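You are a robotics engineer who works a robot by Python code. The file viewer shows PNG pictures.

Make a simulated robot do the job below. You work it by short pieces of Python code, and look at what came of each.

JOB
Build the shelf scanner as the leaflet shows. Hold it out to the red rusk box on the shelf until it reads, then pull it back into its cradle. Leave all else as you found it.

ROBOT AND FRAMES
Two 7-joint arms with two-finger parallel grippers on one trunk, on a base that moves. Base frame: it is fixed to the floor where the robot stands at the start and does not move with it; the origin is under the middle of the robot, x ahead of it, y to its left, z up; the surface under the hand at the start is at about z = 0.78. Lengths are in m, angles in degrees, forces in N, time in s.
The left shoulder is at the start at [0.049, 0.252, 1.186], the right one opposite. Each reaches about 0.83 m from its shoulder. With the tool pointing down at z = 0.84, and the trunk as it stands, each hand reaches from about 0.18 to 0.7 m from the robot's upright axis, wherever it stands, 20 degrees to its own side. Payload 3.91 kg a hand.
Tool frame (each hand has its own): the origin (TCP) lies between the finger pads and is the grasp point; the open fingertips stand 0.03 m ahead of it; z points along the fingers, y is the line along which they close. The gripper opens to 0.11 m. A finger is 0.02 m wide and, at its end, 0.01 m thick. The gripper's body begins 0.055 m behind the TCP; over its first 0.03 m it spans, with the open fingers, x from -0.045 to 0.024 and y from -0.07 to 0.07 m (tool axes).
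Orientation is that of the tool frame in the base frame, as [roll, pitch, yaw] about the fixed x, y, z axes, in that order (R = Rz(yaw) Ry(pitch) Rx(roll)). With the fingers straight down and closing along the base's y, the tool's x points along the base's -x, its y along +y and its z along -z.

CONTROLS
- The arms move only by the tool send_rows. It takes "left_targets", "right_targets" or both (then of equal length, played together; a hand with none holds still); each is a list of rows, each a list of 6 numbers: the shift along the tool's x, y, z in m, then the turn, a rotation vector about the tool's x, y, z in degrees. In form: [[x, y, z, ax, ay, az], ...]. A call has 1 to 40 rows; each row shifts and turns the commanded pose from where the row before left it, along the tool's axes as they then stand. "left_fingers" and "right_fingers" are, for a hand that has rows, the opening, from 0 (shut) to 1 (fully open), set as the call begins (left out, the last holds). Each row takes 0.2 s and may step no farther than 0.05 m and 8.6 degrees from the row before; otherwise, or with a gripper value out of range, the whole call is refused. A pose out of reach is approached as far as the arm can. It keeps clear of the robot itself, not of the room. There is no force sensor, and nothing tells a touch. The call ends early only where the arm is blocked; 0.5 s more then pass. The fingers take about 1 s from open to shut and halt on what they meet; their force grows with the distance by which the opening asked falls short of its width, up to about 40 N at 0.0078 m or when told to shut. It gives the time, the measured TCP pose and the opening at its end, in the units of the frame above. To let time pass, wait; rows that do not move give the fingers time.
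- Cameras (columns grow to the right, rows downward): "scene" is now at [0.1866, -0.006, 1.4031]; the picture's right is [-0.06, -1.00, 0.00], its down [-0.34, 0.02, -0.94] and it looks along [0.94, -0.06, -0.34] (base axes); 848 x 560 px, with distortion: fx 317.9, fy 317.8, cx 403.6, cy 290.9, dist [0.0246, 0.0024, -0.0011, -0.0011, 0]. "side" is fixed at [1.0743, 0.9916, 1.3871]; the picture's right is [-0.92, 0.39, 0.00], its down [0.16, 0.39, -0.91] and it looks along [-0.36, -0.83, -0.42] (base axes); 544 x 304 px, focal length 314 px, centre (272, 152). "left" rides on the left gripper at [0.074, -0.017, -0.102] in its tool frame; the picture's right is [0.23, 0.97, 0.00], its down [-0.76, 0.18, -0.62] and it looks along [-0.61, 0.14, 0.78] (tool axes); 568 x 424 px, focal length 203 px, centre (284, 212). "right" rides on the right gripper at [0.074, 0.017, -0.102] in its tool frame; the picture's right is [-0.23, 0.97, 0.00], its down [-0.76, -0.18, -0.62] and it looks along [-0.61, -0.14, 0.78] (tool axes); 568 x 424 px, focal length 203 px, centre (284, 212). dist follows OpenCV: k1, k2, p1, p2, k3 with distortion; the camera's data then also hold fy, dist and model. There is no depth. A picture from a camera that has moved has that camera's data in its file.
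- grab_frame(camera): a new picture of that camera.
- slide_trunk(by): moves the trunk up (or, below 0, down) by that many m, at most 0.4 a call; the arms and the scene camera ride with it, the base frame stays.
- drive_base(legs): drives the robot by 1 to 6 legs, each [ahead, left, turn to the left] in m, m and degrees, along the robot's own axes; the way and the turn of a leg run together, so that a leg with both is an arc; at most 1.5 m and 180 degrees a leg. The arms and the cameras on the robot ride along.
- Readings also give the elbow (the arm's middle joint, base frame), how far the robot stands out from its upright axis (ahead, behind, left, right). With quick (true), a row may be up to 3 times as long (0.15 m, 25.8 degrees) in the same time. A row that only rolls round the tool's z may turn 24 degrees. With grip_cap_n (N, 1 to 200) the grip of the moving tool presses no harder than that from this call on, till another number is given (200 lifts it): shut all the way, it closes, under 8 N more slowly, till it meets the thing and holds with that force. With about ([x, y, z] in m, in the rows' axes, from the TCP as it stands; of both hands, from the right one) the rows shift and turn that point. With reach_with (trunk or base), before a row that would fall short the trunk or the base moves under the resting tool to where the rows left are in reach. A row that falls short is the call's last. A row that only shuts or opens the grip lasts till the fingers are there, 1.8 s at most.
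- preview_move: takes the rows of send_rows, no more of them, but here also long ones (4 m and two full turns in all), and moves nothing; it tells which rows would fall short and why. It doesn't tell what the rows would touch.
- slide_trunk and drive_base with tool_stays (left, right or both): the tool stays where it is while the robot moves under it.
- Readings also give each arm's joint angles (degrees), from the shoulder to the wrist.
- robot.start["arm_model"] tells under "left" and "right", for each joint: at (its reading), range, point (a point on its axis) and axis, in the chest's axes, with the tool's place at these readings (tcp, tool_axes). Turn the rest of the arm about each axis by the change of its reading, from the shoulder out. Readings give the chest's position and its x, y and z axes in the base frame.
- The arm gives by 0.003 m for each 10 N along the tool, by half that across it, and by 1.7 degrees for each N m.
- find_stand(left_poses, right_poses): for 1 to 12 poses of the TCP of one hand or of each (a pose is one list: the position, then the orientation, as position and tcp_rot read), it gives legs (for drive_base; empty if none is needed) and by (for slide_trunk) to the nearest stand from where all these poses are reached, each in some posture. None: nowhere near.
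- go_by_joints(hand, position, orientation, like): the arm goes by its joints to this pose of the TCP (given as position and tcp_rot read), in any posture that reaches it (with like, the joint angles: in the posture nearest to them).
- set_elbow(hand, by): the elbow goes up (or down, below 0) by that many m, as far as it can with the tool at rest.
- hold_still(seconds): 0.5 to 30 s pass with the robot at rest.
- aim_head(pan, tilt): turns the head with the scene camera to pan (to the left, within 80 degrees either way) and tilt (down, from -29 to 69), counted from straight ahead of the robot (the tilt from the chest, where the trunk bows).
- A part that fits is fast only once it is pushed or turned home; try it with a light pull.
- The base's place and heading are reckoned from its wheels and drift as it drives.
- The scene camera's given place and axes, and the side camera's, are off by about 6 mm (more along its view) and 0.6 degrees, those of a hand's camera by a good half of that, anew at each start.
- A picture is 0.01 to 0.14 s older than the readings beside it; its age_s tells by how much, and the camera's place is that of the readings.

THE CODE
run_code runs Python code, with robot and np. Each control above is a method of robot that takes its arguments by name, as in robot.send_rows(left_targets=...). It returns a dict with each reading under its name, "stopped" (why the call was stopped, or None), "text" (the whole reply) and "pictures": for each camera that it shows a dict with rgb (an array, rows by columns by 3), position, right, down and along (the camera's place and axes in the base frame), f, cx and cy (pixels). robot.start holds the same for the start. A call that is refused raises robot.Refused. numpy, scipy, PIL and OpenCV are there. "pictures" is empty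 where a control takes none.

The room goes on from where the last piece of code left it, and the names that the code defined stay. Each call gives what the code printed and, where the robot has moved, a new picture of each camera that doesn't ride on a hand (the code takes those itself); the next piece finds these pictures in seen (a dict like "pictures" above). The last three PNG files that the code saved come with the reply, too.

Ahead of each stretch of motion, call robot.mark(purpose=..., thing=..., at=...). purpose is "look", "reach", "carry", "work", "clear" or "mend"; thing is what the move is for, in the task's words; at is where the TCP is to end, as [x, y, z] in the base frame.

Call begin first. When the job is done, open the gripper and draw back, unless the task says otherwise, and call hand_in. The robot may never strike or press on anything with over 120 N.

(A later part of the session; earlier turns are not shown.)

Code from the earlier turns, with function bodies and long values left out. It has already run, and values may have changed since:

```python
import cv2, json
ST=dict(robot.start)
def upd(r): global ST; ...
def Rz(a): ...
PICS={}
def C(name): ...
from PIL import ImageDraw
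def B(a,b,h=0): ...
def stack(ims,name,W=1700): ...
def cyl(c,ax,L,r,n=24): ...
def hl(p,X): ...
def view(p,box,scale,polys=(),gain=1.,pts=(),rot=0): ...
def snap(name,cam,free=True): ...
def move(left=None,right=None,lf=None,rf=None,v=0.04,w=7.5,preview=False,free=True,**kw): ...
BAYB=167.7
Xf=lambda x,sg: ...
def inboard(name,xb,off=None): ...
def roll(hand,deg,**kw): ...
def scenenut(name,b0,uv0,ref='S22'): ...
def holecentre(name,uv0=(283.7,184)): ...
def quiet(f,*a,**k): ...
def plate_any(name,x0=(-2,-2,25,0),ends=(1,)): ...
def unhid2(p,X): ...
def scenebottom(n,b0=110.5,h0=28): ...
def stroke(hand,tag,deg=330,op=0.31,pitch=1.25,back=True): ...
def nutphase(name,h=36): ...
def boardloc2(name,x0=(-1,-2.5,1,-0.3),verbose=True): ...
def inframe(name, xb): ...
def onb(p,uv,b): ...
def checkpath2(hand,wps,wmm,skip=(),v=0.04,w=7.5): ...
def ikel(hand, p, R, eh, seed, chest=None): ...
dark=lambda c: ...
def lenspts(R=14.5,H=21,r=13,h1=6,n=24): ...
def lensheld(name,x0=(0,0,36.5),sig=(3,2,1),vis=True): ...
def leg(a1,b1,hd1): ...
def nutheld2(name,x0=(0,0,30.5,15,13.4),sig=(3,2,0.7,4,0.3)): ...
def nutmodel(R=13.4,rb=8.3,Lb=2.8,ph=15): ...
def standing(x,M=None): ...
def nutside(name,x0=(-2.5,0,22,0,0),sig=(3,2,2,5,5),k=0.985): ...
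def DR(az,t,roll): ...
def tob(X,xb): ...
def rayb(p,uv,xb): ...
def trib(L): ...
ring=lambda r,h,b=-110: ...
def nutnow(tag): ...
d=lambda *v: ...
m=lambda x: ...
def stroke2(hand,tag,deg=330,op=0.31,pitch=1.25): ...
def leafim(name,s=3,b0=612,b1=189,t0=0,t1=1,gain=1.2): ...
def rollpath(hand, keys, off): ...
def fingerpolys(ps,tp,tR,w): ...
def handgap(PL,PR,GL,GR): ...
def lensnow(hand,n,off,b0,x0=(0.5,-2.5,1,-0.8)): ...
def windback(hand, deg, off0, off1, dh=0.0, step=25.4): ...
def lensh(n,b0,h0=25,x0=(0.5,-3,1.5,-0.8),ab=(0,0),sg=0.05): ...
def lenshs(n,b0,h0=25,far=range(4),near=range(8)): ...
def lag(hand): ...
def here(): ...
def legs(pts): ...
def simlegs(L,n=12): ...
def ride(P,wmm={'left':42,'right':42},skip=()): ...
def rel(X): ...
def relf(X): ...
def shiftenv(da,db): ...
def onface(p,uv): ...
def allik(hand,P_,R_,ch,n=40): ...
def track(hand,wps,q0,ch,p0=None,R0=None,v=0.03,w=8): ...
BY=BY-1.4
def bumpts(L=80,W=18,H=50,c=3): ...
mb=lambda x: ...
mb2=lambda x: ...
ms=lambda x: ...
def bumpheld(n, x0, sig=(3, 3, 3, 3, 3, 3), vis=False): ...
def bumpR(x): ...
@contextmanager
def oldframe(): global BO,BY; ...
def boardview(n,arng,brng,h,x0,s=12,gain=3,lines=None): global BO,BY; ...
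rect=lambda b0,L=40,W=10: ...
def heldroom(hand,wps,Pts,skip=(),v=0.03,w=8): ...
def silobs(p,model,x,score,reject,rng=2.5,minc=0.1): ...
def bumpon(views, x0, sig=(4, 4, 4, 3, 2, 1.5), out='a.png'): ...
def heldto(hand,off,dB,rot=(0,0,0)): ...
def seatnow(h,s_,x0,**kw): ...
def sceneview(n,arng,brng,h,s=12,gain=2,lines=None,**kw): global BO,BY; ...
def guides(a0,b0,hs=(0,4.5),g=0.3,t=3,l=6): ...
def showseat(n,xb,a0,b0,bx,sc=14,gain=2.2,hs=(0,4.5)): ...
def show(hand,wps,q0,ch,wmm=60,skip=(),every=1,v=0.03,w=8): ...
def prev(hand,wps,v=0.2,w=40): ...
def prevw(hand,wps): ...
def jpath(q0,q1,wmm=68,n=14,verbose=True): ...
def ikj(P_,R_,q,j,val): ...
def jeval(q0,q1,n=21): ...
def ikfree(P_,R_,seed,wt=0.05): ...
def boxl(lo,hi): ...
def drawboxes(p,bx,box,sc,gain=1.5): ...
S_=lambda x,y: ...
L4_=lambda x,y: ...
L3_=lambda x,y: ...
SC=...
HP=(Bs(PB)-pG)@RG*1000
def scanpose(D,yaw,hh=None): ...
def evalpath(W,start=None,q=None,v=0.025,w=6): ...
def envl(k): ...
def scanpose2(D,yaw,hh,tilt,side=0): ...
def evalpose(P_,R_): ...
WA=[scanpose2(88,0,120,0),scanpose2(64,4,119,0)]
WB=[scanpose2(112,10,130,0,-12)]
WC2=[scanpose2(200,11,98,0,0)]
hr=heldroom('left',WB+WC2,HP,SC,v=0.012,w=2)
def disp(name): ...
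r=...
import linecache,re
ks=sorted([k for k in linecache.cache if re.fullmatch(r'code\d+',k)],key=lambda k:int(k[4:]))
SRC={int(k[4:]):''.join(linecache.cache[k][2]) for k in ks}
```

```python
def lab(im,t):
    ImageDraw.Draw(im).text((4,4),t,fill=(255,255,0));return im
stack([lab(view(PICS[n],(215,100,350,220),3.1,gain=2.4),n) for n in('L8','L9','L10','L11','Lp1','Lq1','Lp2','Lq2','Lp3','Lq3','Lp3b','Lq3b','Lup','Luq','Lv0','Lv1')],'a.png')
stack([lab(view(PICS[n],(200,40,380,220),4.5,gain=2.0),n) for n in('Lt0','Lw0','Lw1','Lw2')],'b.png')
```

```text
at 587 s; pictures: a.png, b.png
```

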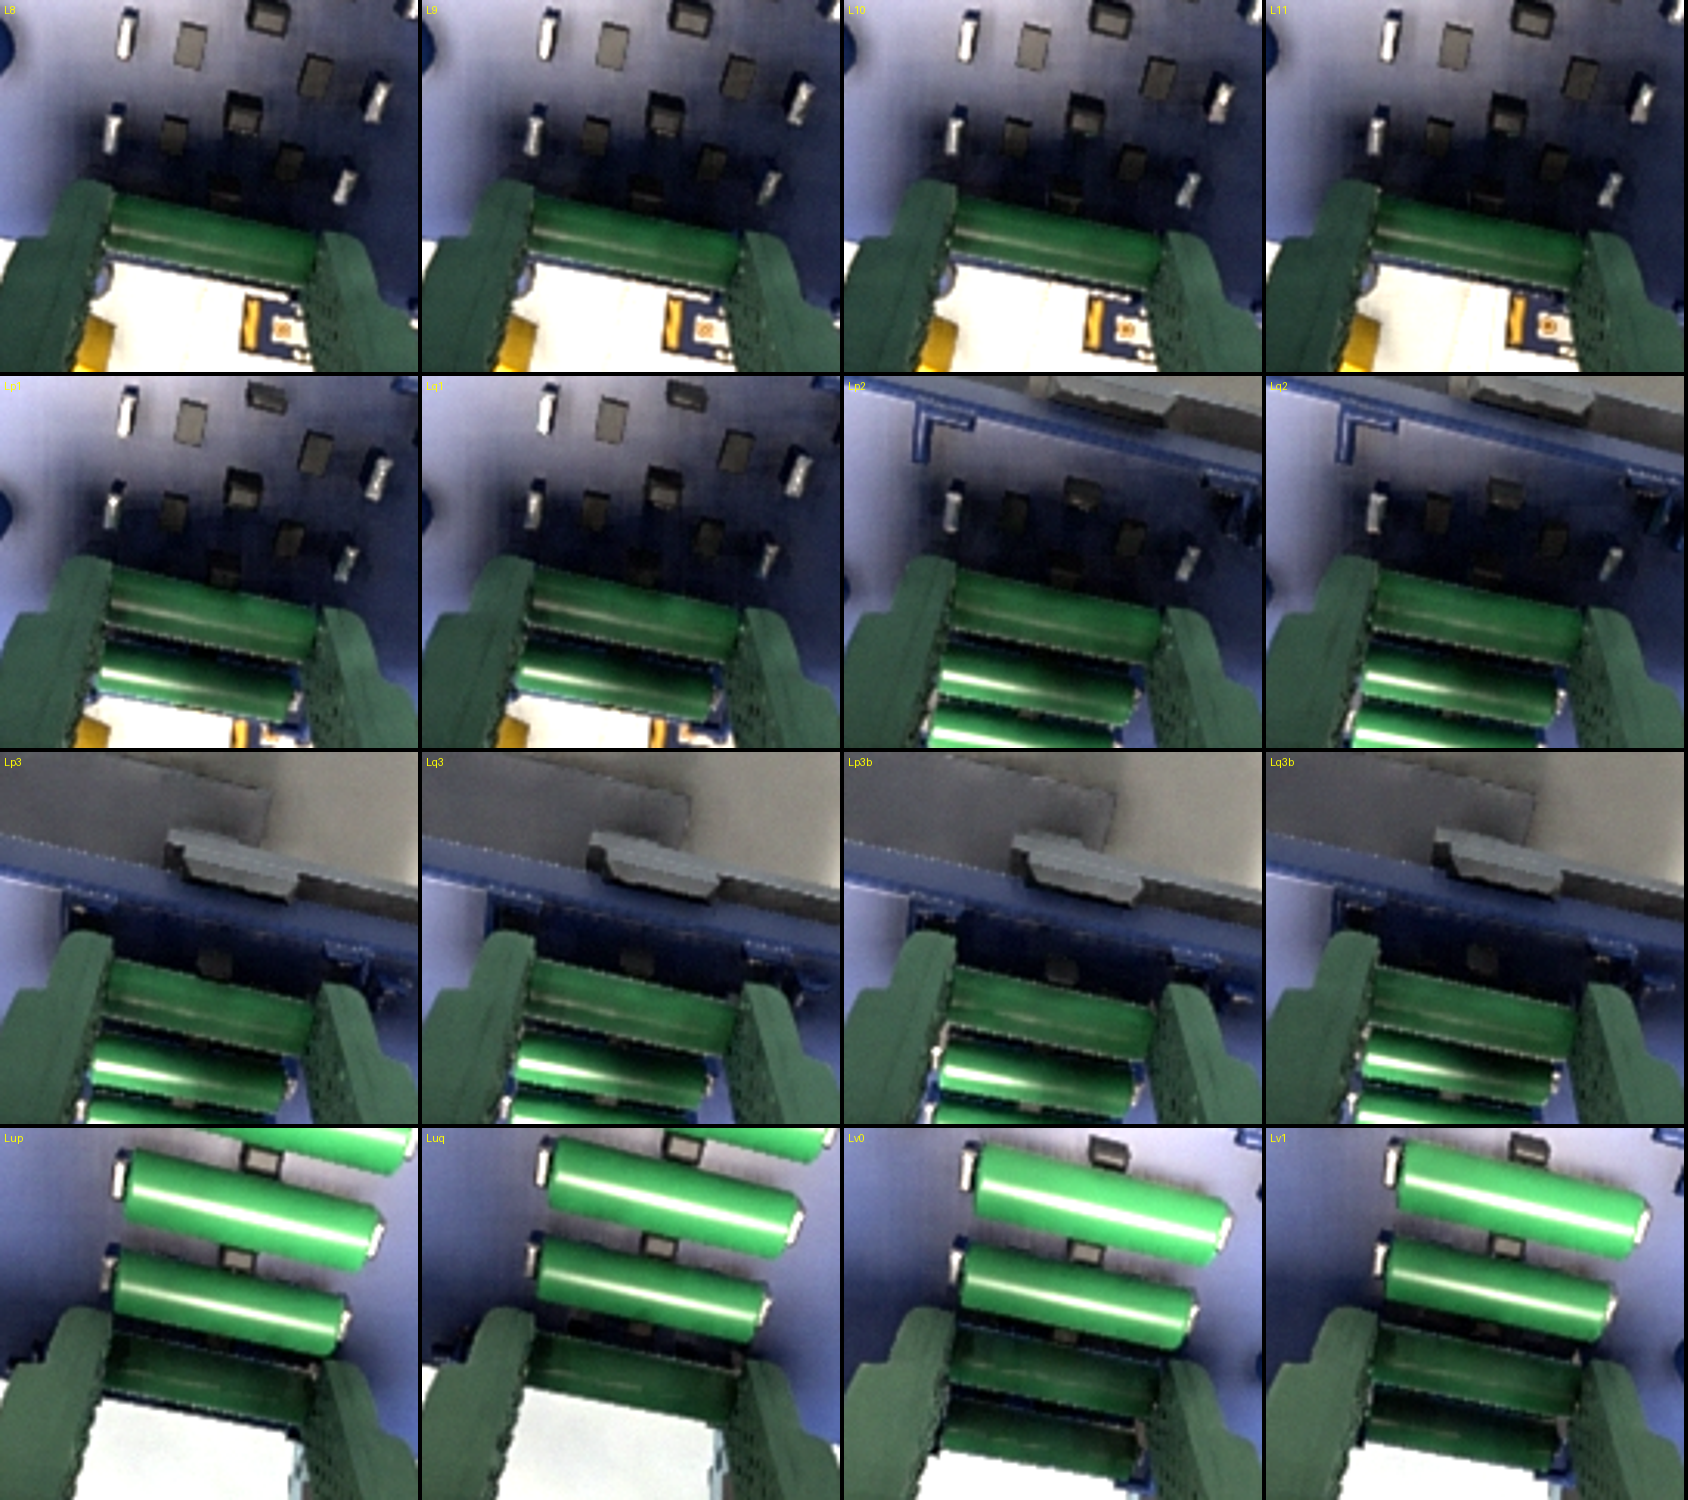

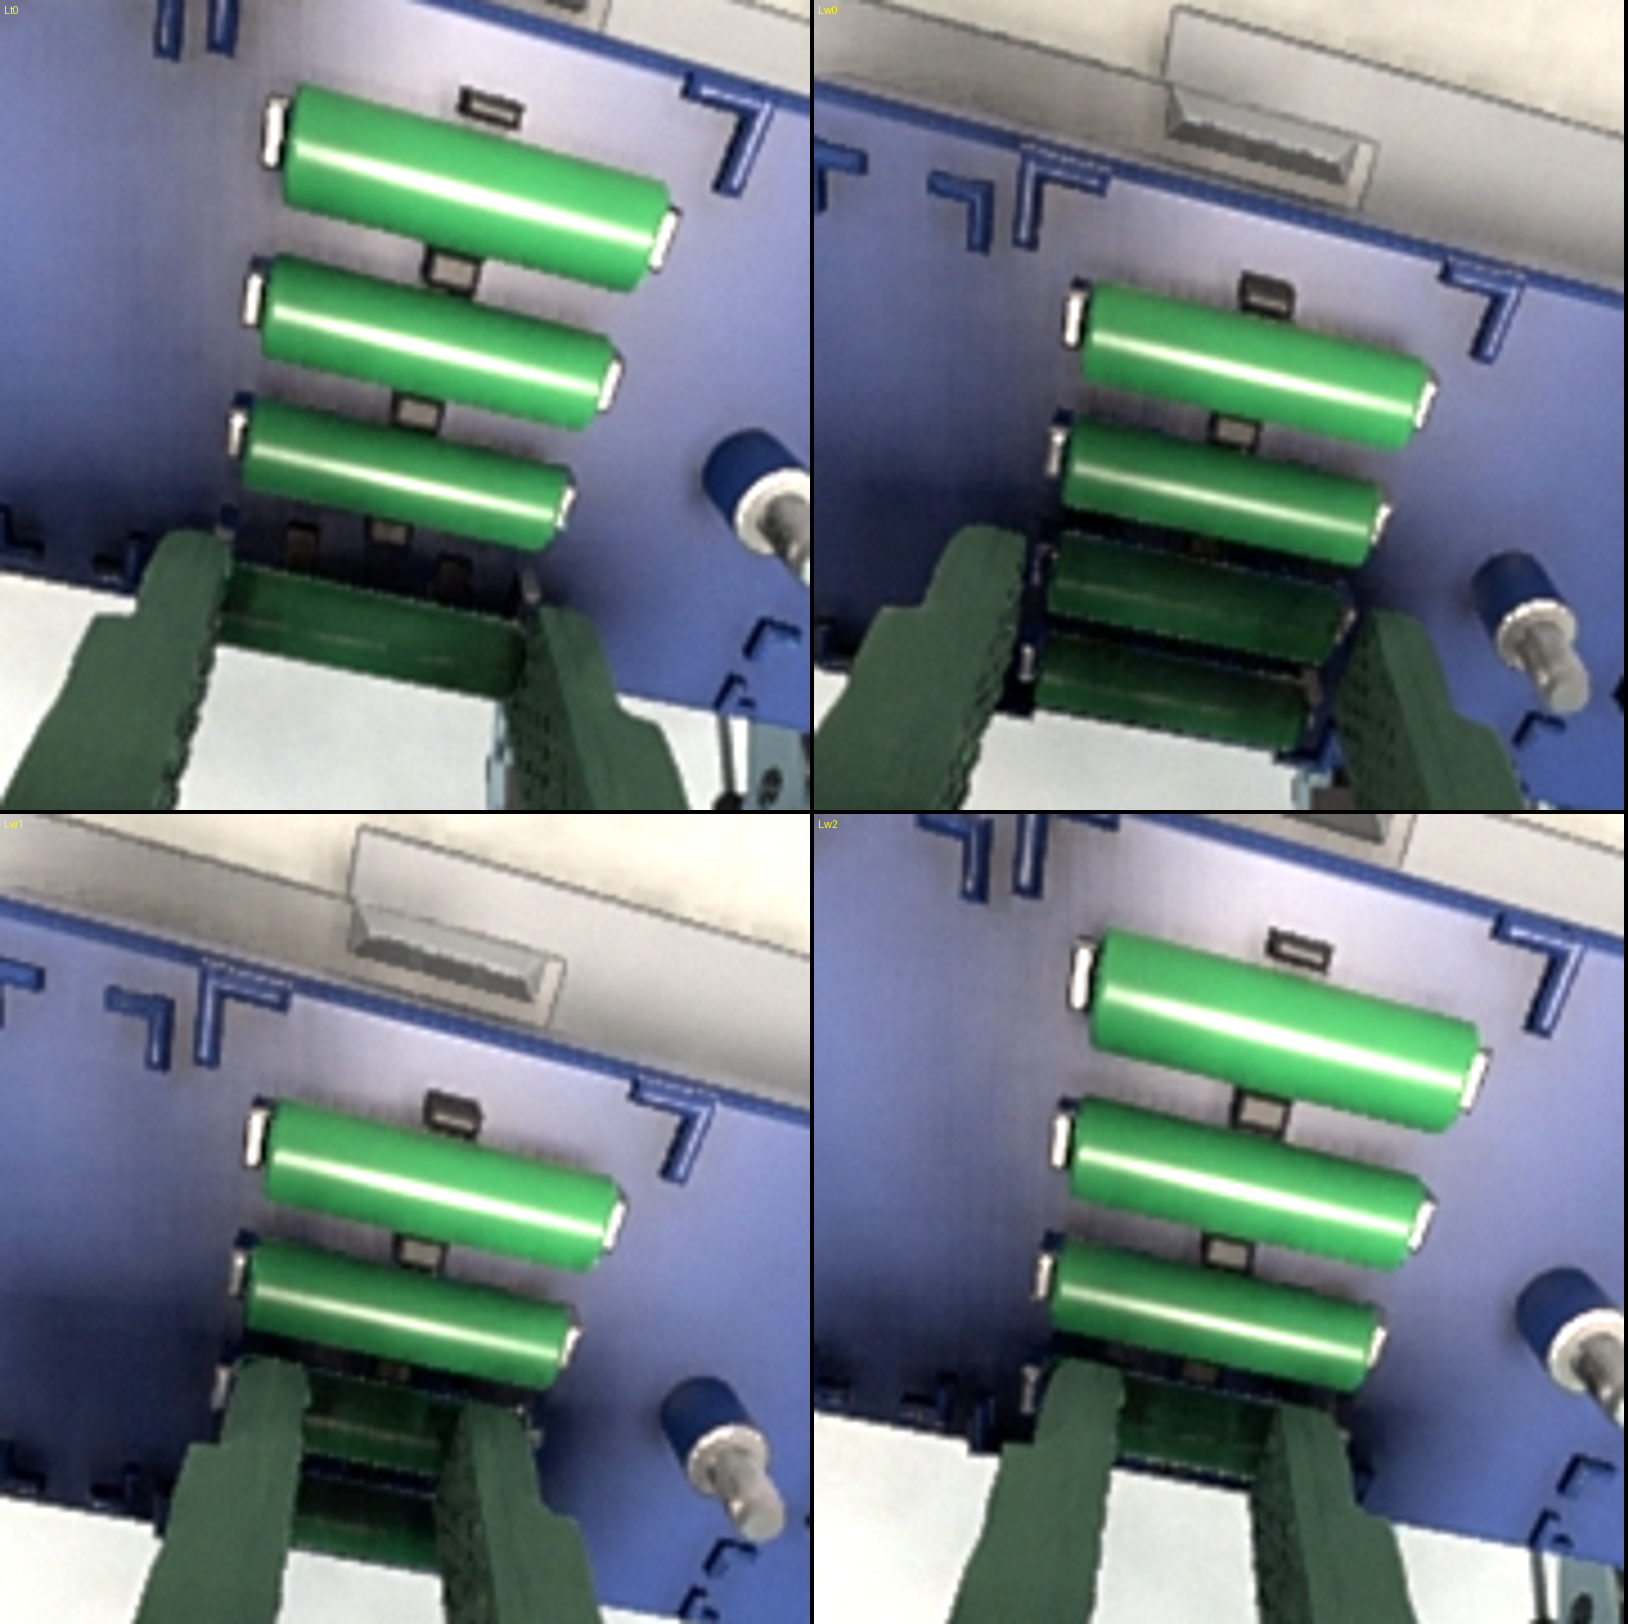

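```python
def edges(p):
    g=np.log(p['rgb'].astype(np.float32)+8);g=cv2.GaussianBlur(g,(0,0),0.7)
    e=np.sqrt(sum(cv2.Sobel(g[...,c],cv2.CV_32F,1,0)**2+cv2.Sobel(g[...,c],cv2.CV_32F,0,1)**2 for c in range(3)))
    return e
def overlay(na,nb,box,sc):
    a,b=edges(PICS[na]),edges(PICS[nb]);f=lambda e:np.clip(np.sqrt(e/4)*255,0,255)
    return view(dict(rgb=np.dstack([f(a),f(b),f(b)]).astype(np.uint8)),box,sc)
stack([overlay('F7l','F16l',(0,0,290,170),5.8),overlay('F7l','F16l',(280,20,568,190),5.8)],'a.png')
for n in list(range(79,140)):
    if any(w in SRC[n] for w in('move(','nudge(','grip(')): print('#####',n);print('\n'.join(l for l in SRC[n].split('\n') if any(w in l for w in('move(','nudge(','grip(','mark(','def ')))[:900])
```

```text
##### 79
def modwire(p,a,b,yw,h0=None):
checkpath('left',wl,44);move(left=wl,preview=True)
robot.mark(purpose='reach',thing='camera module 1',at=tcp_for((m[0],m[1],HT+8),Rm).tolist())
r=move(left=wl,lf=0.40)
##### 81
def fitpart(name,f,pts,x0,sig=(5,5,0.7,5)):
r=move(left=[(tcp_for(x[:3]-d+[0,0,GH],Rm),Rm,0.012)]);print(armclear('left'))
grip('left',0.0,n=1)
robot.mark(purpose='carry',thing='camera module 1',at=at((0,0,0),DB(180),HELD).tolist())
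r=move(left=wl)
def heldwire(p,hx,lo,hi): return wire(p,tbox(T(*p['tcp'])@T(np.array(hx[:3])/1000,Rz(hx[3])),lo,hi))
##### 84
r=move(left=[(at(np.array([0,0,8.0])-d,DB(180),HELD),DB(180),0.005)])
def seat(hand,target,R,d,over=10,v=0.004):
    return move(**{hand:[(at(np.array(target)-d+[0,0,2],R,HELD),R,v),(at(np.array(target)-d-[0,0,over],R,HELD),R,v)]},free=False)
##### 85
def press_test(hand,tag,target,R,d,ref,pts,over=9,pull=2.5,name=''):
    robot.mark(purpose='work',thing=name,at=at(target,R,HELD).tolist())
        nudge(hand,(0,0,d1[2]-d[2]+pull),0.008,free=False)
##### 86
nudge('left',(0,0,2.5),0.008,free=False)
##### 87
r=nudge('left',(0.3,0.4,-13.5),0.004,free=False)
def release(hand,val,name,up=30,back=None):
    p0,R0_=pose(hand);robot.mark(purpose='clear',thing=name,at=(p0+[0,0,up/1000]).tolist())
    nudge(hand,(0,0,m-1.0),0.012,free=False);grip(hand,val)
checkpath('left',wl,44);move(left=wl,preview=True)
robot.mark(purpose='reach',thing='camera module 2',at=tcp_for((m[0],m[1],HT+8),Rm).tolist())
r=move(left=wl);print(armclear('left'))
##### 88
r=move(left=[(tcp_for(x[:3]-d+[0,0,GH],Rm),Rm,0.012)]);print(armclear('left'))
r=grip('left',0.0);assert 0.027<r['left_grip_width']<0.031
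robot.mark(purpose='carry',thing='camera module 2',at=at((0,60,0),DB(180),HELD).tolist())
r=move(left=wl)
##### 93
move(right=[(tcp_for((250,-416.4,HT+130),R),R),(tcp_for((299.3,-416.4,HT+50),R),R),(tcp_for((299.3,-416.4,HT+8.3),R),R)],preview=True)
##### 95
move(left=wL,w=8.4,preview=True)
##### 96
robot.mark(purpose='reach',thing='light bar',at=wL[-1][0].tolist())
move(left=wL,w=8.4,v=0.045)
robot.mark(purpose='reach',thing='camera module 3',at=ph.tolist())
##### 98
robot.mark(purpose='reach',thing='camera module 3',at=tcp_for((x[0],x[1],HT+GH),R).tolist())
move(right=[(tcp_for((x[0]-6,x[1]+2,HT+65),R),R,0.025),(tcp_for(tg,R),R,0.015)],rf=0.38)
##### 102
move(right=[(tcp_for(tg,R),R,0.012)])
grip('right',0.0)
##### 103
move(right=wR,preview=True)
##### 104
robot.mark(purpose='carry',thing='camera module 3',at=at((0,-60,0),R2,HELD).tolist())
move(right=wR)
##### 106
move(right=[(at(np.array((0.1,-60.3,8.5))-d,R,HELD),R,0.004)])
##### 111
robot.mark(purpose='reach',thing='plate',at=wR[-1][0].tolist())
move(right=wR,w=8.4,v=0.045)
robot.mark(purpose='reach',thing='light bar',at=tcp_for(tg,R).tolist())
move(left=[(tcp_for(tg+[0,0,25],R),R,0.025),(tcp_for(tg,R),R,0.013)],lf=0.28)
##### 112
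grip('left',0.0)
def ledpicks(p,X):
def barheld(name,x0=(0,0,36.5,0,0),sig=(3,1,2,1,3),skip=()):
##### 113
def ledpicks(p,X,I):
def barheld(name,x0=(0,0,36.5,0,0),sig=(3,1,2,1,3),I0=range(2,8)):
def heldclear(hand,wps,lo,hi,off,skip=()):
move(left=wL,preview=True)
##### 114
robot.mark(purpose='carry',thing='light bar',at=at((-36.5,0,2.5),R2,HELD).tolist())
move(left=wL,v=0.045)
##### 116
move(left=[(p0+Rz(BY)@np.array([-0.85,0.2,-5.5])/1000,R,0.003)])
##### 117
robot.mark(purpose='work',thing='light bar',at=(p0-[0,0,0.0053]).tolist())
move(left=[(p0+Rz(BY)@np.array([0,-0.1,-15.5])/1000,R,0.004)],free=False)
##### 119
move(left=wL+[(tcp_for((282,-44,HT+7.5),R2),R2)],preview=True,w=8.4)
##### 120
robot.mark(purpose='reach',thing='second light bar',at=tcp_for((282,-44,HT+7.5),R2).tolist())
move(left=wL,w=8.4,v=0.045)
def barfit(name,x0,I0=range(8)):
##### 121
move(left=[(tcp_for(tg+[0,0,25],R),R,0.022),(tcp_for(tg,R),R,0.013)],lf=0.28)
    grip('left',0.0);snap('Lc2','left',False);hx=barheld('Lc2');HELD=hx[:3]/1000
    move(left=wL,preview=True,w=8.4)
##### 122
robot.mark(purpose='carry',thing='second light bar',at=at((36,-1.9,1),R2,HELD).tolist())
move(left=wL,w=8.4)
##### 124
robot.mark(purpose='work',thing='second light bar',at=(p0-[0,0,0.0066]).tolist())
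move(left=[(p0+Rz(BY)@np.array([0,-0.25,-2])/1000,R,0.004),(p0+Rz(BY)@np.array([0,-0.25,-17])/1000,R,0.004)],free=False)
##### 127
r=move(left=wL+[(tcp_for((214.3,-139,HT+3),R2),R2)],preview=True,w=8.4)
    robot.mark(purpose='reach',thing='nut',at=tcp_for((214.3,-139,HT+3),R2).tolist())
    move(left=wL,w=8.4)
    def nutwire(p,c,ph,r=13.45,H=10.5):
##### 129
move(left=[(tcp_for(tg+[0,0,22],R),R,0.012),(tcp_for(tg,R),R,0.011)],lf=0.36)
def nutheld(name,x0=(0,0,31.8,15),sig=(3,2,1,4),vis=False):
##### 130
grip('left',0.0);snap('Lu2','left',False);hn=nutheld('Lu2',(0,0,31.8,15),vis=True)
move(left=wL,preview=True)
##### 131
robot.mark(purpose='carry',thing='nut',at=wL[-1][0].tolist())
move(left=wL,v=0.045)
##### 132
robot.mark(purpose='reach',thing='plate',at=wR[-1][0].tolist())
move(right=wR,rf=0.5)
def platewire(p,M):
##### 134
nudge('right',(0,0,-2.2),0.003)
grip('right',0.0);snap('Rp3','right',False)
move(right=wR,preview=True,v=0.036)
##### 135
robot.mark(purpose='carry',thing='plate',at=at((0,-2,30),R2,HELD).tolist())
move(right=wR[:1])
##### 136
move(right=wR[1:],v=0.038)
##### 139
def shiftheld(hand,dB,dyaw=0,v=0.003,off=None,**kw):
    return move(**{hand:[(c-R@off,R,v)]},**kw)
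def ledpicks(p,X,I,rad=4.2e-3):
at 587 s; pictures: a.png
```

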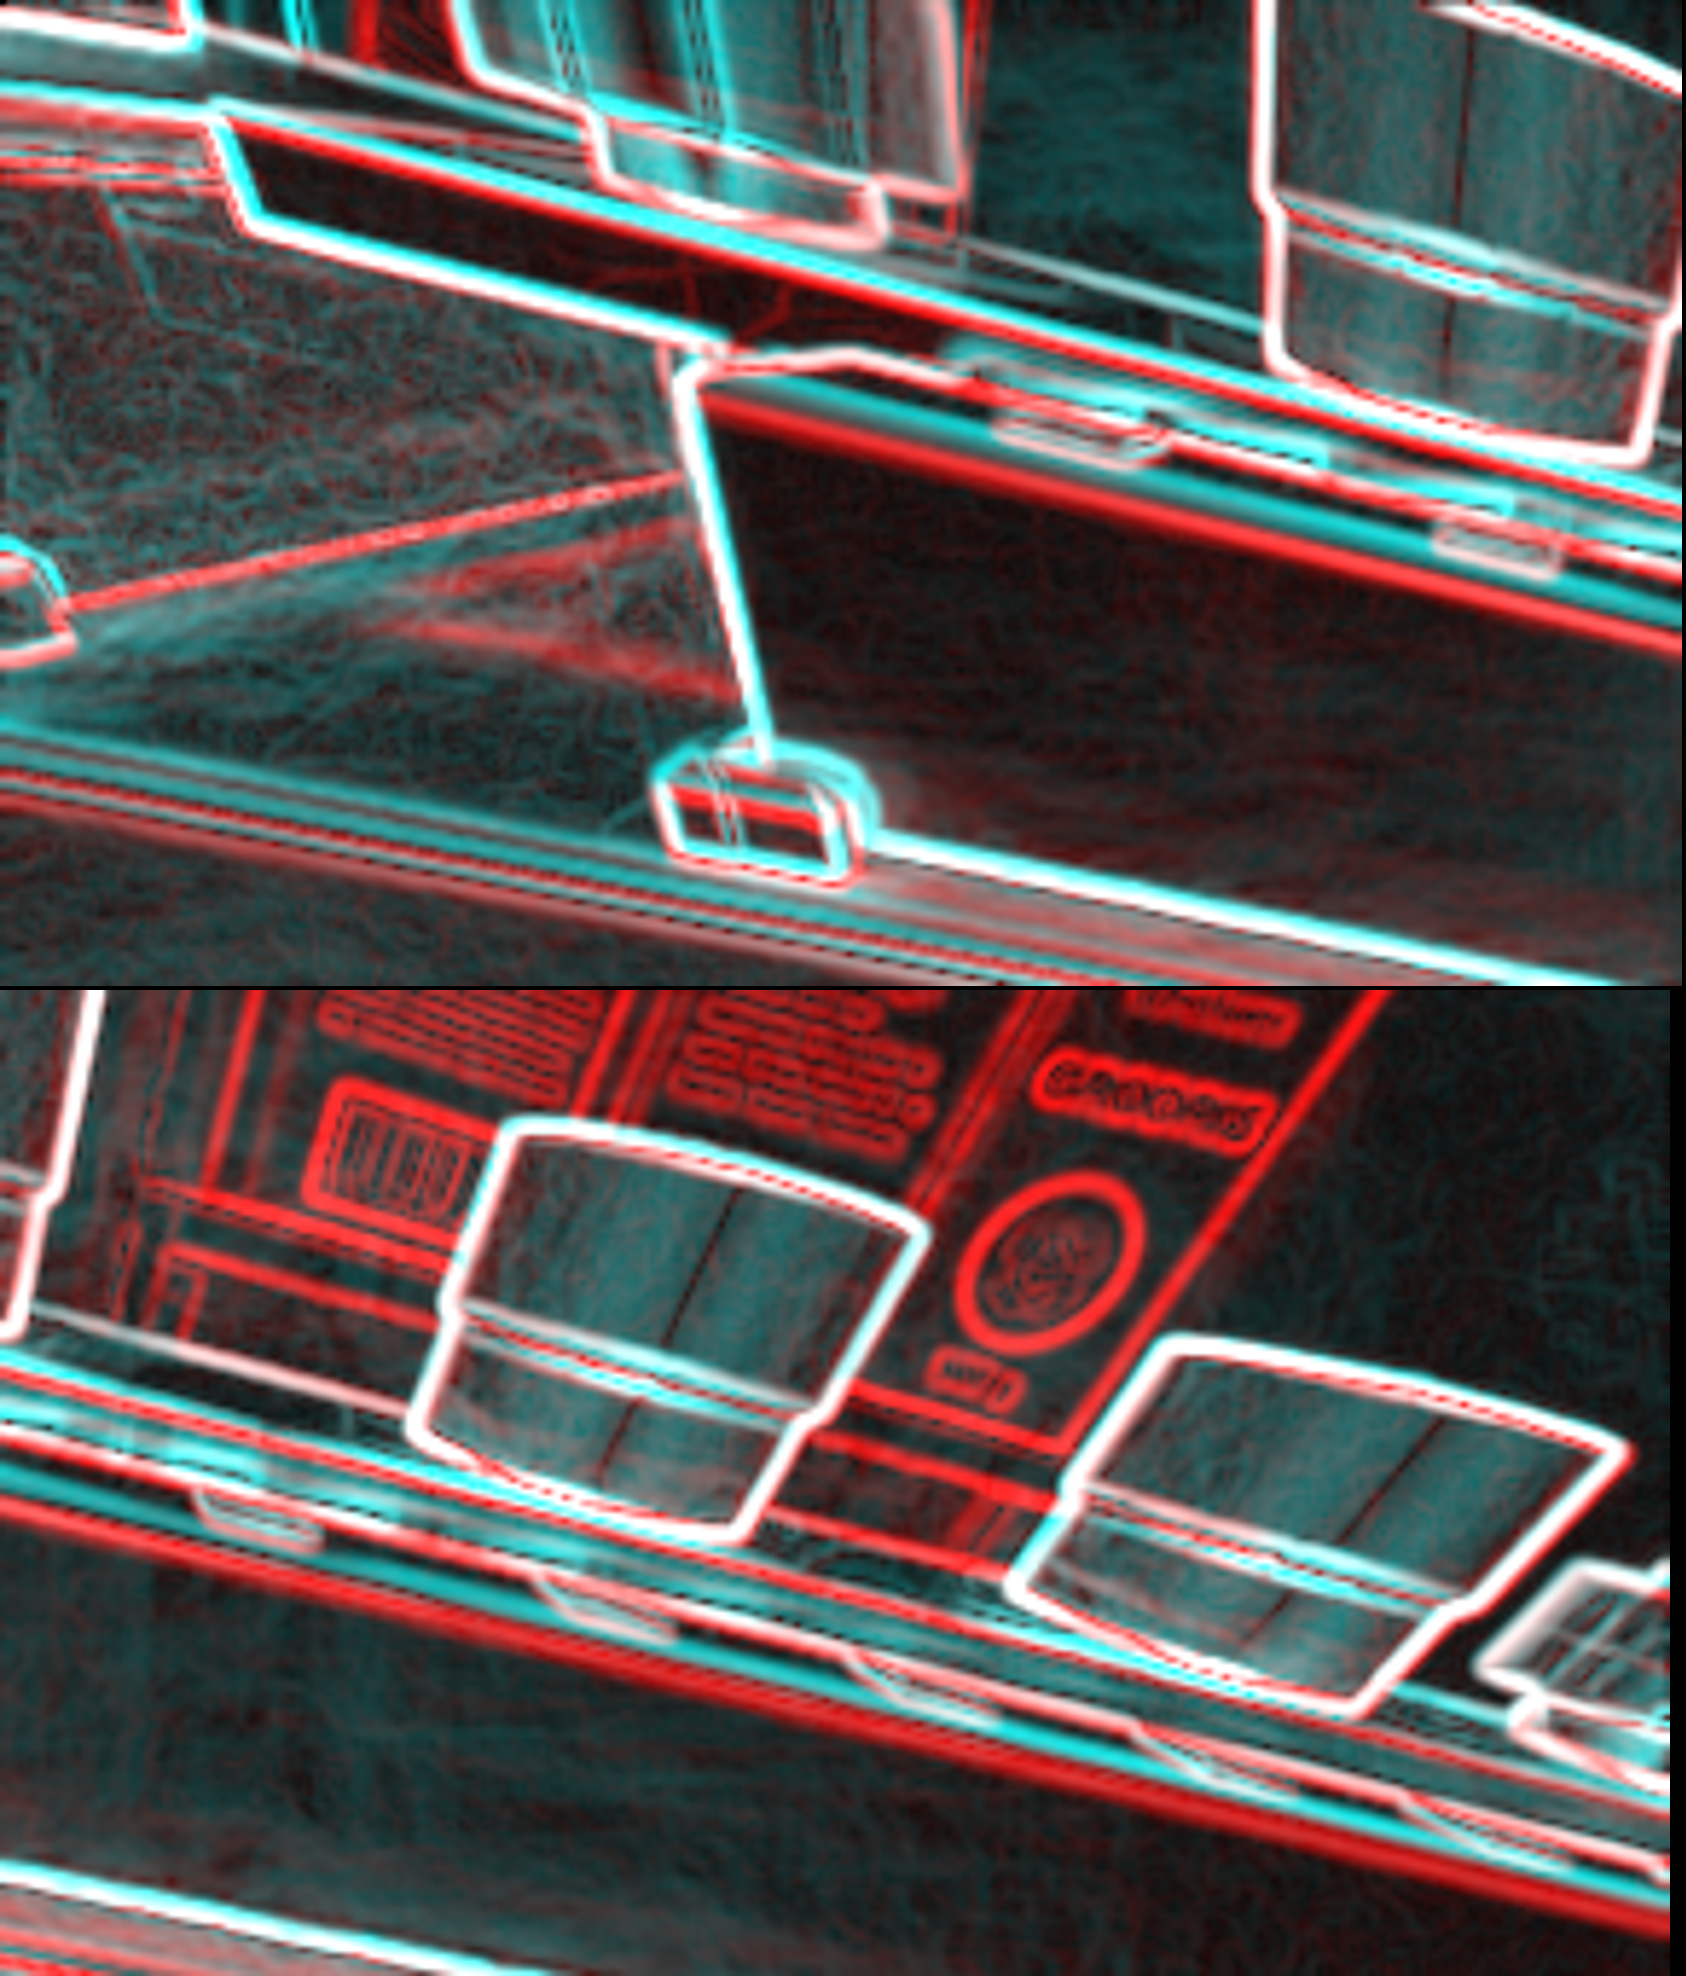

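```python
def brief(n,L=1000):
    print('#####',n);print('\n'.join(l[:260] for l in SRC[n].split('\n') if any(w in l for w in('move(','nudge(','grip(','mark(','#','rollpath','heldto','shiftheld','turn(','release(')))[:L])
for n in range(140,215):
    if any(w in SRC[n] for w in('robot.mark','nudge(','grip(','rollpath','turn')): brief(n,700)
```

```text
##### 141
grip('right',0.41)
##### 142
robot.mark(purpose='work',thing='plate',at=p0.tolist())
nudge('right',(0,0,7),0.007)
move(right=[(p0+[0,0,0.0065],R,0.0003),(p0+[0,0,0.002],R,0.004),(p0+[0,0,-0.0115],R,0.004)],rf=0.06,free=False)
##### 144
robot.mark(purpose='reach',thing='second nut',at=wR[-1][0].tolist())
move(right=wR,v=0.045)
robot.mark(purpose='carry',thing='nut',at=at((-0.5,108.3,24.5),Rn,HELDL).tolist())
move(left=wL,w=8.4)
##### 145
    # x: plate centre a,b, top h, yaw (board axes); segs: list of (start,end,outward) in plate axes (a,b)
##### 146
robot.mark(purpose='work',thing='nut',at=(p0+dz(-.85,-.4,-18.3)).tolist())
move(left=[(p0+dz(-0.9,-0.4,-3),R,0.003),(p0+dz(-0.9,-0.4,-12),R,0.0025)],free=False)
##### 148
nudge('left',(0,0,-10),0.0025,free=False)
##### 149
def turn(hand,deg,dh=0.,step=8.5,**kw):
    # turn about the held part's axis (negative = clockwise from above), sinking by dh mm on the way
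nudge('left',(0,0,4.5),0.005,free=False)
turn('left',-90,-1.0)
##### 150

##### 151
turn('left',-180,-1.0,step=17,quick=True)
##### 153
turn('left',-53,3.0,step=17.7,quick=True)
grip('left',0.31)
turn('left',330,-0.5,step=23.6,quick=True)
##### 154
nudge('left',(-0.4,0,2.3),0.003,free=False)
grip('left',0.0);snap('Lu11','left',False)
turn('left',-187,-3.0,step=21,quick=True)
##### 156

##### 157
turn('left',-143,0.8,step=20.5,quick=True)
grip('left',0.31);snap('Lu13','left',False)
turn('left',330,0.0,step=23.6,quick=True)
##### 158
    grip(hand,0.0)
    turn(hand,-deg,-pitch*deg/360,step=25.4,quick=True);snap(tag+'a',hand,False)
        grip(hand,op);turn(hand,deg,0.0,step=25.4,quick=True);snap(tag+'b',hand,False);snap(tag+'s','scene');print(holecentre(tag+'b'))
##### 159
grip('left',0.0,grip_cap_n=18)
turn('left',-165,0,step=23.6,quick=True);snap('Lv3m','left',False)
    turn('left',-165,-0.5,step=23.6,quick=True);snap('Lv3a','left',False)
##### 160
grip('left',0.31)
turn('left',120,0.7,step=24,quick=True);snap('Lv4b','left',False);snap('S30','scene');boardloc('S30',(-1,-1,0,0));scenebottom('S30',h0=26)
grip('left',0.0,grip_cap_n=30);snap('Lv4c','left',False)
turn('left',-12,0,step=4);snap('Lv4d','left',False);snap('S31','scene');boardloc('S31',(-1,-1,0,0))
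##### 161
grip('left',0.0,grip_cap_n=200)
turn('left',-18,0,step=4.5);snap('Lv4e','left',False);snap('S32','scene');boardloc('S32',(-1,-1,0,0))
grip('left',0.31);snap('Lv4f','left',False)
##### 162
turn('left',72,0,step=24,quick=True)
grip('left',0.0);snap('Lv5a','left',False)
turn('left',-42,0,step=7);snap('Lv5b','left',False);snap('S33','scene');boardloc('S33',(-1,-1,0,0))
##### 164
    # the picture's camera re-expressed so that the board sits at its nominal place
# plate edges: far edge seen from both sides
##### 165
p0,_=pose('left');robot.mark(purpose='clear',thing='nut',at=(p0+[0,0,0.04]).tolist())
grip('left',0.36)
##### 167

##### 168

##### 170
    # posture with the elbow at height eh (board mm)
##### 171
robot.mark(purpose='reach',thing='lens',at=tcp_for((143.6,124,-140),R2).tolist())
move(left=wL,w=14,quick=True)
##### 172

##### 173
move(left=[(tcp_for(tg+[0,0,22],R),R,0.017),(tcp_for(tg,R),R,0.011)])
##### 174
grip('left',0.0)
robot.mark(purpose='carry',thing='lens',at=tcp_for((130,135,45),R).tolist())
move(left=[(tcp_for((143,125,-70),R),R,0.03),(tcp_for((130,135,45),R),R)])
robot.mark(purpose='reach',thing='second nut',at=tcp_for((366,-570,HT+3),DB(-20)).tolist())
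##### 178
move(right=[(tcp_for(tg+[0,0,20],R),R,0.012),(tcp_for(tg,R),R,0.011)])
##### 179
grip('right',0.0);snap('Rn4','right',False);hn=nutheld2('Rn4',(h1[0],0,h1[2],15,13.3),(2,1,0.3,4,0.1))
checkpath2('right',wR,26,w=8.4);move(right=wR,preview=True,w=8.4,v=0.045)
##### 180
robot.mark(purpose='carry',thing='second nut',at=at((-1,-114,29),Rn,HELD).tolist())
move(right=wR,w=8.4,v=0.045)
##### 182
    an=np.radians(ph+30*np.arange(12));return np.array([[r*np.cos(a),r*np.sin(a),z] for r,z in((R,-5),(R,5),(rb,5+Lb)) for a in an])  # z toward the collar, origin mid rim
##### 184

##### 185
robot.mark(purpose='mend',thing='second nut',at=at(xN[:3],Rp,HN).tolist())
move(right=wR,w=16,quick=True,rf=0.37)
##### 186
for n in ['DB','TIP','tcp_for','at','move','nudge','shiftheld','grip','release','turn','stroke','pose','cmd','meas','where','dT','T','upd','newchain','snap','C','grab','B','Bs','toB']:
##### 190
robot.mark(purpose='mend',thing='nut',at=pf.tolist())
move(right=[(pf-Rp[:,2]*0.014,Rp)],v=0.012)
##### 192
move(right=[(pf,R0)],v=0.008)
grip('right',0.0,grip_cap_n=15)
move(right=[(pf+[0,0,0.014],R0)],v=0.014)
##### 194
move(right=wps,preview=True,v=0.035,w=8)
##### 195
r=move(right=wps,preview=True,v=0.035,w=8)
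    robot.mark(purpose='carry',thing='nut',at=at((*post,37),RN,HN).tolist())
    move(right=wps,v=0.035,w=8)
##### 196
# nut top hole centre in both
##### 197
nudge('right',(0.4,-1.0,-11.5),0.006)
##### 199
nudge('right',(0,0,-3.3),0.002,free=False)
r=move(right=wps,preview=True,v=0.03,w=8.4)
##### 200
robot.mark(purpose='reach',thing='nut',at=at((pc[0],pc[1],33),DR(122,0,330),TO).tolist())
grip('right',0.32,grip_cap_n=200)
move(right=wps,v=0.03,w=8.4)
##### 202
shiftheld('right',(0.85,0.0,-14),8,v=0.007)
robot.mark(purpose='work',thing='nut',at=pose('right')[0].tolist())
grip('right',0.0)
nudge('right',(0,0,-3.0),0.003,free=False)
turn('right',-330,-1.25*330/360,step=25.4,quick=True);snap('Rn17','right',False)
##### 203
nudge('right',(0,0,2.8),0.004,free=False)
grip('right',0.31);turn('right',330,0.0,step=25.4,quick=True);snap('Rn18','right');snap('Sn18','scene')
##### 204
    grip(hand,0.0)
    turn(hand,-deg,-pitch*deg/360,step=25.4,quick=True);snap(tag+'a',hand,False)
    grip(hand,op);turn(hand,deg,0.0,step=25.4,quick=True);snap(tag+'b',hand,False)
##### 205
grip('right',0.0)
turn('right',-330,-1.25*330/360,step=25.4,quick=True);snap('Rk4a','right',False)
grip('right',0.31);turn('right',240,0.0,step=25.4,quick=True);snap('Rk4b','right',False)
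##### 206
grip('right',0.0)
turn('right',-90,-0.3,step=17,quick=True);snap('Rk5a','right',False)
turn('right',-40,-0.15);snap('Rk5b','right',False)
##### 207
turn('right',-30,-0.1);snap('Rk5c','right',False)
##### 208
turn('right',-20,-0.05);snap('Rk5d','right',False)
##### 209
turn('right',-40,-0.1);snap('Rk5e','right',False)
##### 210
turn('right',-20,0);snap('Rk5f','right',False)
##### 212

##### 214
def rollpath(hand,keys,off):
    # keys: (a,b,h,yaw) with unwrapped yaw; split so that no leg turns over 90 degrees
at 587 s; pictures: none, as the robot has not moved
```

```python
for n in range(215,294):
    if any(w in SRC[n] for w in('nudge(','grip(','rollpath','turn','heldto','shiftheld')): brief(n,600)
```

```text
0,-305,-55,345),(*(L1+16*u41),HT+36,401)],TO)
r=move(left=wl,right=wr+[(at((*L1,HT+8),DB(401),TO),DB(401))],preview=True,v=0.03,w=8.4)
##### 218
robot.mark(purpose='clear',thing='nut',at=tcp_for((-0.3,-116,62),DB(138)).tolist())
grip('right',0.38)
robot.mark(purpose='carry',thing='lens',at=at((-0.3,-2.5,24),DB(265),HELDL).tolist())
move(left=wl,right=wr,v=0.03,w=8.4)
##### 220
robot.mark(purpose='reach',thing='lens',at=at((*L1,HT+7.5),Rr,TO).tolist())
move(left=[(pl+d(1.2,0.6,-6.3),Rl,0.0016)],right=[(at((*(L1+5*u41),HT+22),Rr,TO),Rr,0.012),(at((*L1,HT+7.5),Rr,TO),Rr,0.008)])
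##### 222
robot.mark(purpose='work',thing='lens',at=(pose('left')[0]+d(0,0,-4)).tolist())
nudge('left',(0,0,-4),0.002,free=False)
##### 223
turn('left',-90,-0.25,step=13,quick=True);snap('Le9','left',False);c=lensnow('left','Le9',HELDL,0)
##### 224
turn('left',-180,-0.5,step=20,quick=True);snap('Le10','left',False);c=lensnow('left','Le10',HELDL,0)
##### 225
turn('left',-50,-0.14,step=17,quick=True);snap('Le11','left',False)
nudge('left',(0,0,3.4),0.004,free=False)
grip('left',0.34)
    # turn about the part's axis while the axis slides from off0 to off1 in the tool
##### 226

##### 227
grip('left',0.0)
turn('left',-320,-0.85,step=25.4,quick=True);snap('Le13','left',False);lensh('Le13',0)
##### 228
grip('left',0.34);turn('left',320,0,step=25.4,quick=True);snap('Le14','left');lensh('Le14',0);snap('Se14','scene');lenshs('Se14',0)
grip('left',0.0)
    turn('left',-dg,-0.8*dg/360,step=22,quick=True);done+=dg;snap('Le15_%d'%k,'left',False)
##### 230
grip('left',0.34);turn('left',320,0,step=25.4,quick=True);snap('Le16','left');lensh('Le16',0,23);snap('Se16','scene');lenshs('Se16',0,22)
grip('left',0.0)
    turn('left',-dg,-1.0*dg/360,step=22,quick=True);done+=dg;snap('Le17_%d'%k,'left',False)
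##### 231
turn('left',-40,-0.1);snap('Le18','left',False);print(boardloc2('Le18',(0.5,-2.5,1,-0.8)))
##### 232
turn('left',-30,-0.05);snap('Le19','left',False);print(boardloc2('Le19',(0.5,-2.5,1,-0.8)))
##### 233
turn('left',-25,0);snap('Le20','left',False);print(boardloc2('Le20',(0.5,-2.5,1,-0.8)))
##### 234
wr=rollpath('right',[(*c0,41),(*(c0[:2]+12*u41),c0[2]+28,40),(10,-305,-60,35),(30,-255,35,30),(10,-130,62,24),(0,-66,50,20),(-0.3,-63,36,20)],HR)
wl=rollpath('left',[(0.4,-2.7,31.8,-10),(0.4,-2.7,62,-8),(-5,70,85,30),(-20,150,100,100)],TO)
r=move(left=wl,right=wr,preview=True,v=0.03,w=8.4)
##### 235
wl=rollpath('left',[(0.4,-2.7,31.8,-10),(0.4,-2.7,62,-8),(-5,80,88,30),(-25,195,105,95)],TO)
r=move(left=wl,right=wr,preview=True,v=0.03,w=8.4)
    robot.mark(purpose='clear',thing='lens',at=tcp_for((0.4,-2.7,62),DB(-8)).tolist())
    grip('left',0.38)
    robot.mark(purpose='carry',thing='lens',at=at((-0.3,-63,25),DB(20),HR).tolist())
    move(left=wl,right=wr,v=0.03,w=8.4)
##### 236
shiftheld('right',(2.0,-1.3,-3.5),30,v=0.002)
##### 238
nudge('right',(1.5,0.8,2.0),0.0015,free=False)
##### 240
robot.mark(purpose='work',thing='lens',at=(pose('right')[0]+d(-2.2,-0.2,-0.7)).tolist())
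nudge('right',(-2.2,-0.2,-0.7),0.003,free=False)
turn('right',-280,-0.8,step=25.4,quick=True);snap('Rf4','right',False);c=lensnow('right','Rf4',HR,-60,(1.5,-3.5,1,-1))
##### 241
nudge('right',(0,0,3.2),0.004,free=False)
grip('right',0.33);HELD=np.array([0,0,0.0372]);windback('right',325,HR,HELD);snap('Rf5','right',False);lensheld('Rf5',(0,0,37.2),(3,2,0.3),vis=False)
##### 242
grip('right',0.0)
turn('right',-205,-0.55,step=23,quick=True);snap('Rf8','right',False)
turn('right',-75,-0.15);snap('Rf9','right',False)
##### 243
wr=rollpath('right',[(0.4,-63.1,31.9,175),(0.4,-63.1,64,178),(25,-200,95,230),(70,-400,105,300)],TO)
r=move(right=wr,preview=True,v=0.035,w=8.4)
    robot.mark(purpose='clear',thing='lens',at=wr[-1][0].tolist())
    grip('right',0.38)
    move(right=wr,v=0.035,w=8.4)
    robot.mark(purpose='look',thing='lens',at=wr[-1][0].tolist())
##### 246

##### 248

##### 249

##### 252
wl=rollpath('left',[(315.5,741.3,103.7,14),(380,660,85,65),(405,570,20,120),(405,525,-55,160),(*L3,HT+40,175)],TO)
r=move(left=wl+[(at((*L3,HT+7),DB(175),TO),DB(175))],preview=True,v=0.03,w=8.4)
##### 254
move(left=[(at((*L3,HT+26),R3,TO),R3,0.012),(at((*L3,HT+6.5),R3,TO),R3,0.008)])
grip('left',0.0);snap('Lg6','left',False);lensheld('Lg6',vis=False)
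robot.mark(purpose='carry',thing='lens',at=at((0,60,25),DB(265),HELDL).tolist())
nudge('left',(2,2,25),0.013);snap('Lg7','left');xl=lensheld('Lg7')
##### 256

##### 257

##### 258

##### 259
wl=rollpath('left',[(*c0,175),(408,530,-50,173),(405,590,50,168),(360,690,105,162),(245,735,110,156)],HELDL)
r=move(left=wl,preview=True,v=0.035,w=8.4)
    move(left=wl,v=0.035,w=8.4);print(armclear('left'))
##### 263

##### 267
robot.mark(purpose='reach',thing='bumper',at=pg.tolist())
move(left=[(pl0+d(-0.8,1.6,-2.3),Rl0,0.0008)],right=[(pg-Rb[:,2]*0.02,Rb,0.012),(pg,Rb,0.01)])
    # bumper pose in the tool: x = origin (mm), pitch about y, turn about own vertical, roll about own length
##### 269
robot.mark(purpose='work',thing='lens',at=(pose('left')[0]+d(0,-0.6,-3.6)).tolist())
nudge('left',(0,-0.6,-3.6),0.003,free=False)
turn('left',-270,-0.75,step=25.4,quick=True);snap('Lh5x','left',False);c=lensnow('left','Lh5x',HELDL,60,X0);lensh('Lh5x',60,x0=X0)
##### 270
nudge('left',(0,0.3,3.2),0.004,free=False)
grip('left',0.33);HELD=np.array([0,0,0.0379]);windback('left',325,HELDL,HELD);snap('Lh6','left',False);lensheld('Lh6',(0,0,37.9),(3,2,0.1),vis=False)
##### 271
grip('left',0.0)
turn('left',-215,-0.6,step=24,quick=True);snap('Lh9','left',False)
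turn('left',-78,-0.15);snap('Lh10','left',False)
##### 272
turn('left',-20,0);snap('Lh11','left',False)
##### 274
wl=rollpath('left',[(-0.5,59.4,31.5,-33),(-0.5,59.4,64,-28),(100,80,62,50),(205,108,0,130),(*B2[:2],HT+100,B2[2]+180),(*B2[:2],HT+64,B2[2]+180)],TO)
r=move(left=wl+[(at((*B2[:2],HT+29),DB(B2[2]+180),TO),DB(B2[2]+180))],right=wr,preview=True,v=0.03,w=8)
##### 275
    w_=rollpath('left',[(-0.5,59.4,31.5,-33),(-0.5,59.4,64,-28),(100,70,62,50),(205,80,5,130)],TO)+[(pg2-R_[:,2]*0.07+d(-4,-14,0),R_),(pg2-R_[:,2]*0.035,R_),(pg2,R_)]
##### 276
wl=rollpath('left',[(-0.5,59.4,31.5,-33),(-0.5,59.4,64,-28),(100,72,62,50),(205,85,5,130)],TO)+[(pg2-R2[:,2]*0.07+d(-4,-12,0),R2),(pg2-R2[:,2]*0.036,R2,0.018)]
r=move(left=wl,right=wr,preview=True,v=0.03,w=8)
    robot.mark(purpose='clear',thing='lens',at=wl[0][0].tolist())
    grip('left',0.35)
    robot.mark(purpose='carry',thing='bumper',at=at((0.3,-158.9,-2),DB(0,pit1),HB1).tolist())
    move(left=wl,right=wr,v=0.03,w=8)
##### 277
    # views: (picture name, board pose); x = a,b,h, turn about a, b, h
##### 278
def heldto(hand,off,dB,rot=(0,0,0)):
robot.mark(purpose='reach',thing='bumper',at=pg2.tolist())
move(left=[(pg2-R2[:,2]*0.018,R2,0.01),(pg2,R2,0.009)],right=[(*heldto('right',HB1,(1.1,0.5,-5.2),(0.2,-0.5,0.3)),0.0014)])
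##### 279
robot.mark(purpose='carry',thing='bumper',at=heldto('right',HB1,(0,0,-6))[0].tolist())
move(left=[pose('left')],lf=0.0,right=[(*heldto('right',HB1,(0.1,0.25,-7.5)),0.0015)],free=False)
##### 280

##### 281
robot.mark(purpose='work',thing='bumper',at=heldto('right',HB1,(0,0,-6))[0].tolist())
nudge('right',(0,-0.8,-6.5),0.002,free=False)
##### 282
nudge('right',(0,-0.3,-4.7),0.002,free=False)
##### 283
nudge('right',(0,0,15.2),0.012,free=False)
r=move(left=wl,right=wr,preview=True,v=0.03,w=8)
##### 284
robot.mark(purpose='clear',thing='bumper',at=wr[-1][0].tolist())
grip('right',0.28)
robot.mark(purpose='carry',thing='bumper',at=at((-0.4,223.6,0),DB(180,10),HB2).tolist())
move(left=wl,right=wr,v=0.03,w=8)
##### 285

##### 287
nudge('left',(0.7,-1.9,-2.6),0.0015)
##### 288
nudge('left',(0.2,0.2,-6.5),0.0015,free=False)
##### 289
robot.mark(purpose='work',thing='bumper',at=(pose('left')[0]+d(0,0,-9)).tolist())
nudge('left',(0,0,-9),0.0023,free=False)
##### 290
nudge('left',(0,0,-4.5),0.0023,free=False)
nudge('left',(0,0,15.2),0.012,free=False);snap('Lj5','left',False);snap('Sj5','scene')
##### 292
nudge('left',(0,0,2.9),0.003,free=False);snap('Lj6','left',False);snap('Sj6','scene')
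at 587 s; pictures: none, as the robot has not moved
```

```python
with oldframe():
    ims=[]
    for n in ('Lt2','Lt4','Lt3','Lw2','Lw0','Lw1'):
        p=C(n)
        ims.append(lab(view(p,(232,95,345,215),5,[hl(p,cyl(B(a,BAYB,9.5),Rz(BY)@[0,1,0],0.05,0.007)) for a in(-30,-10,10,30)],2.6),n))
    stack(ims,'a.png')
    print(BAYB)
    stack([lab(view(PICS[n],(200,90,380,230),4.6,gain=2.0),n) for n in('L3','Lc1','Lf1','Lf3')],'b.png')
```

```text
167.7
at 587 s; pictures: a.png, b.png
```

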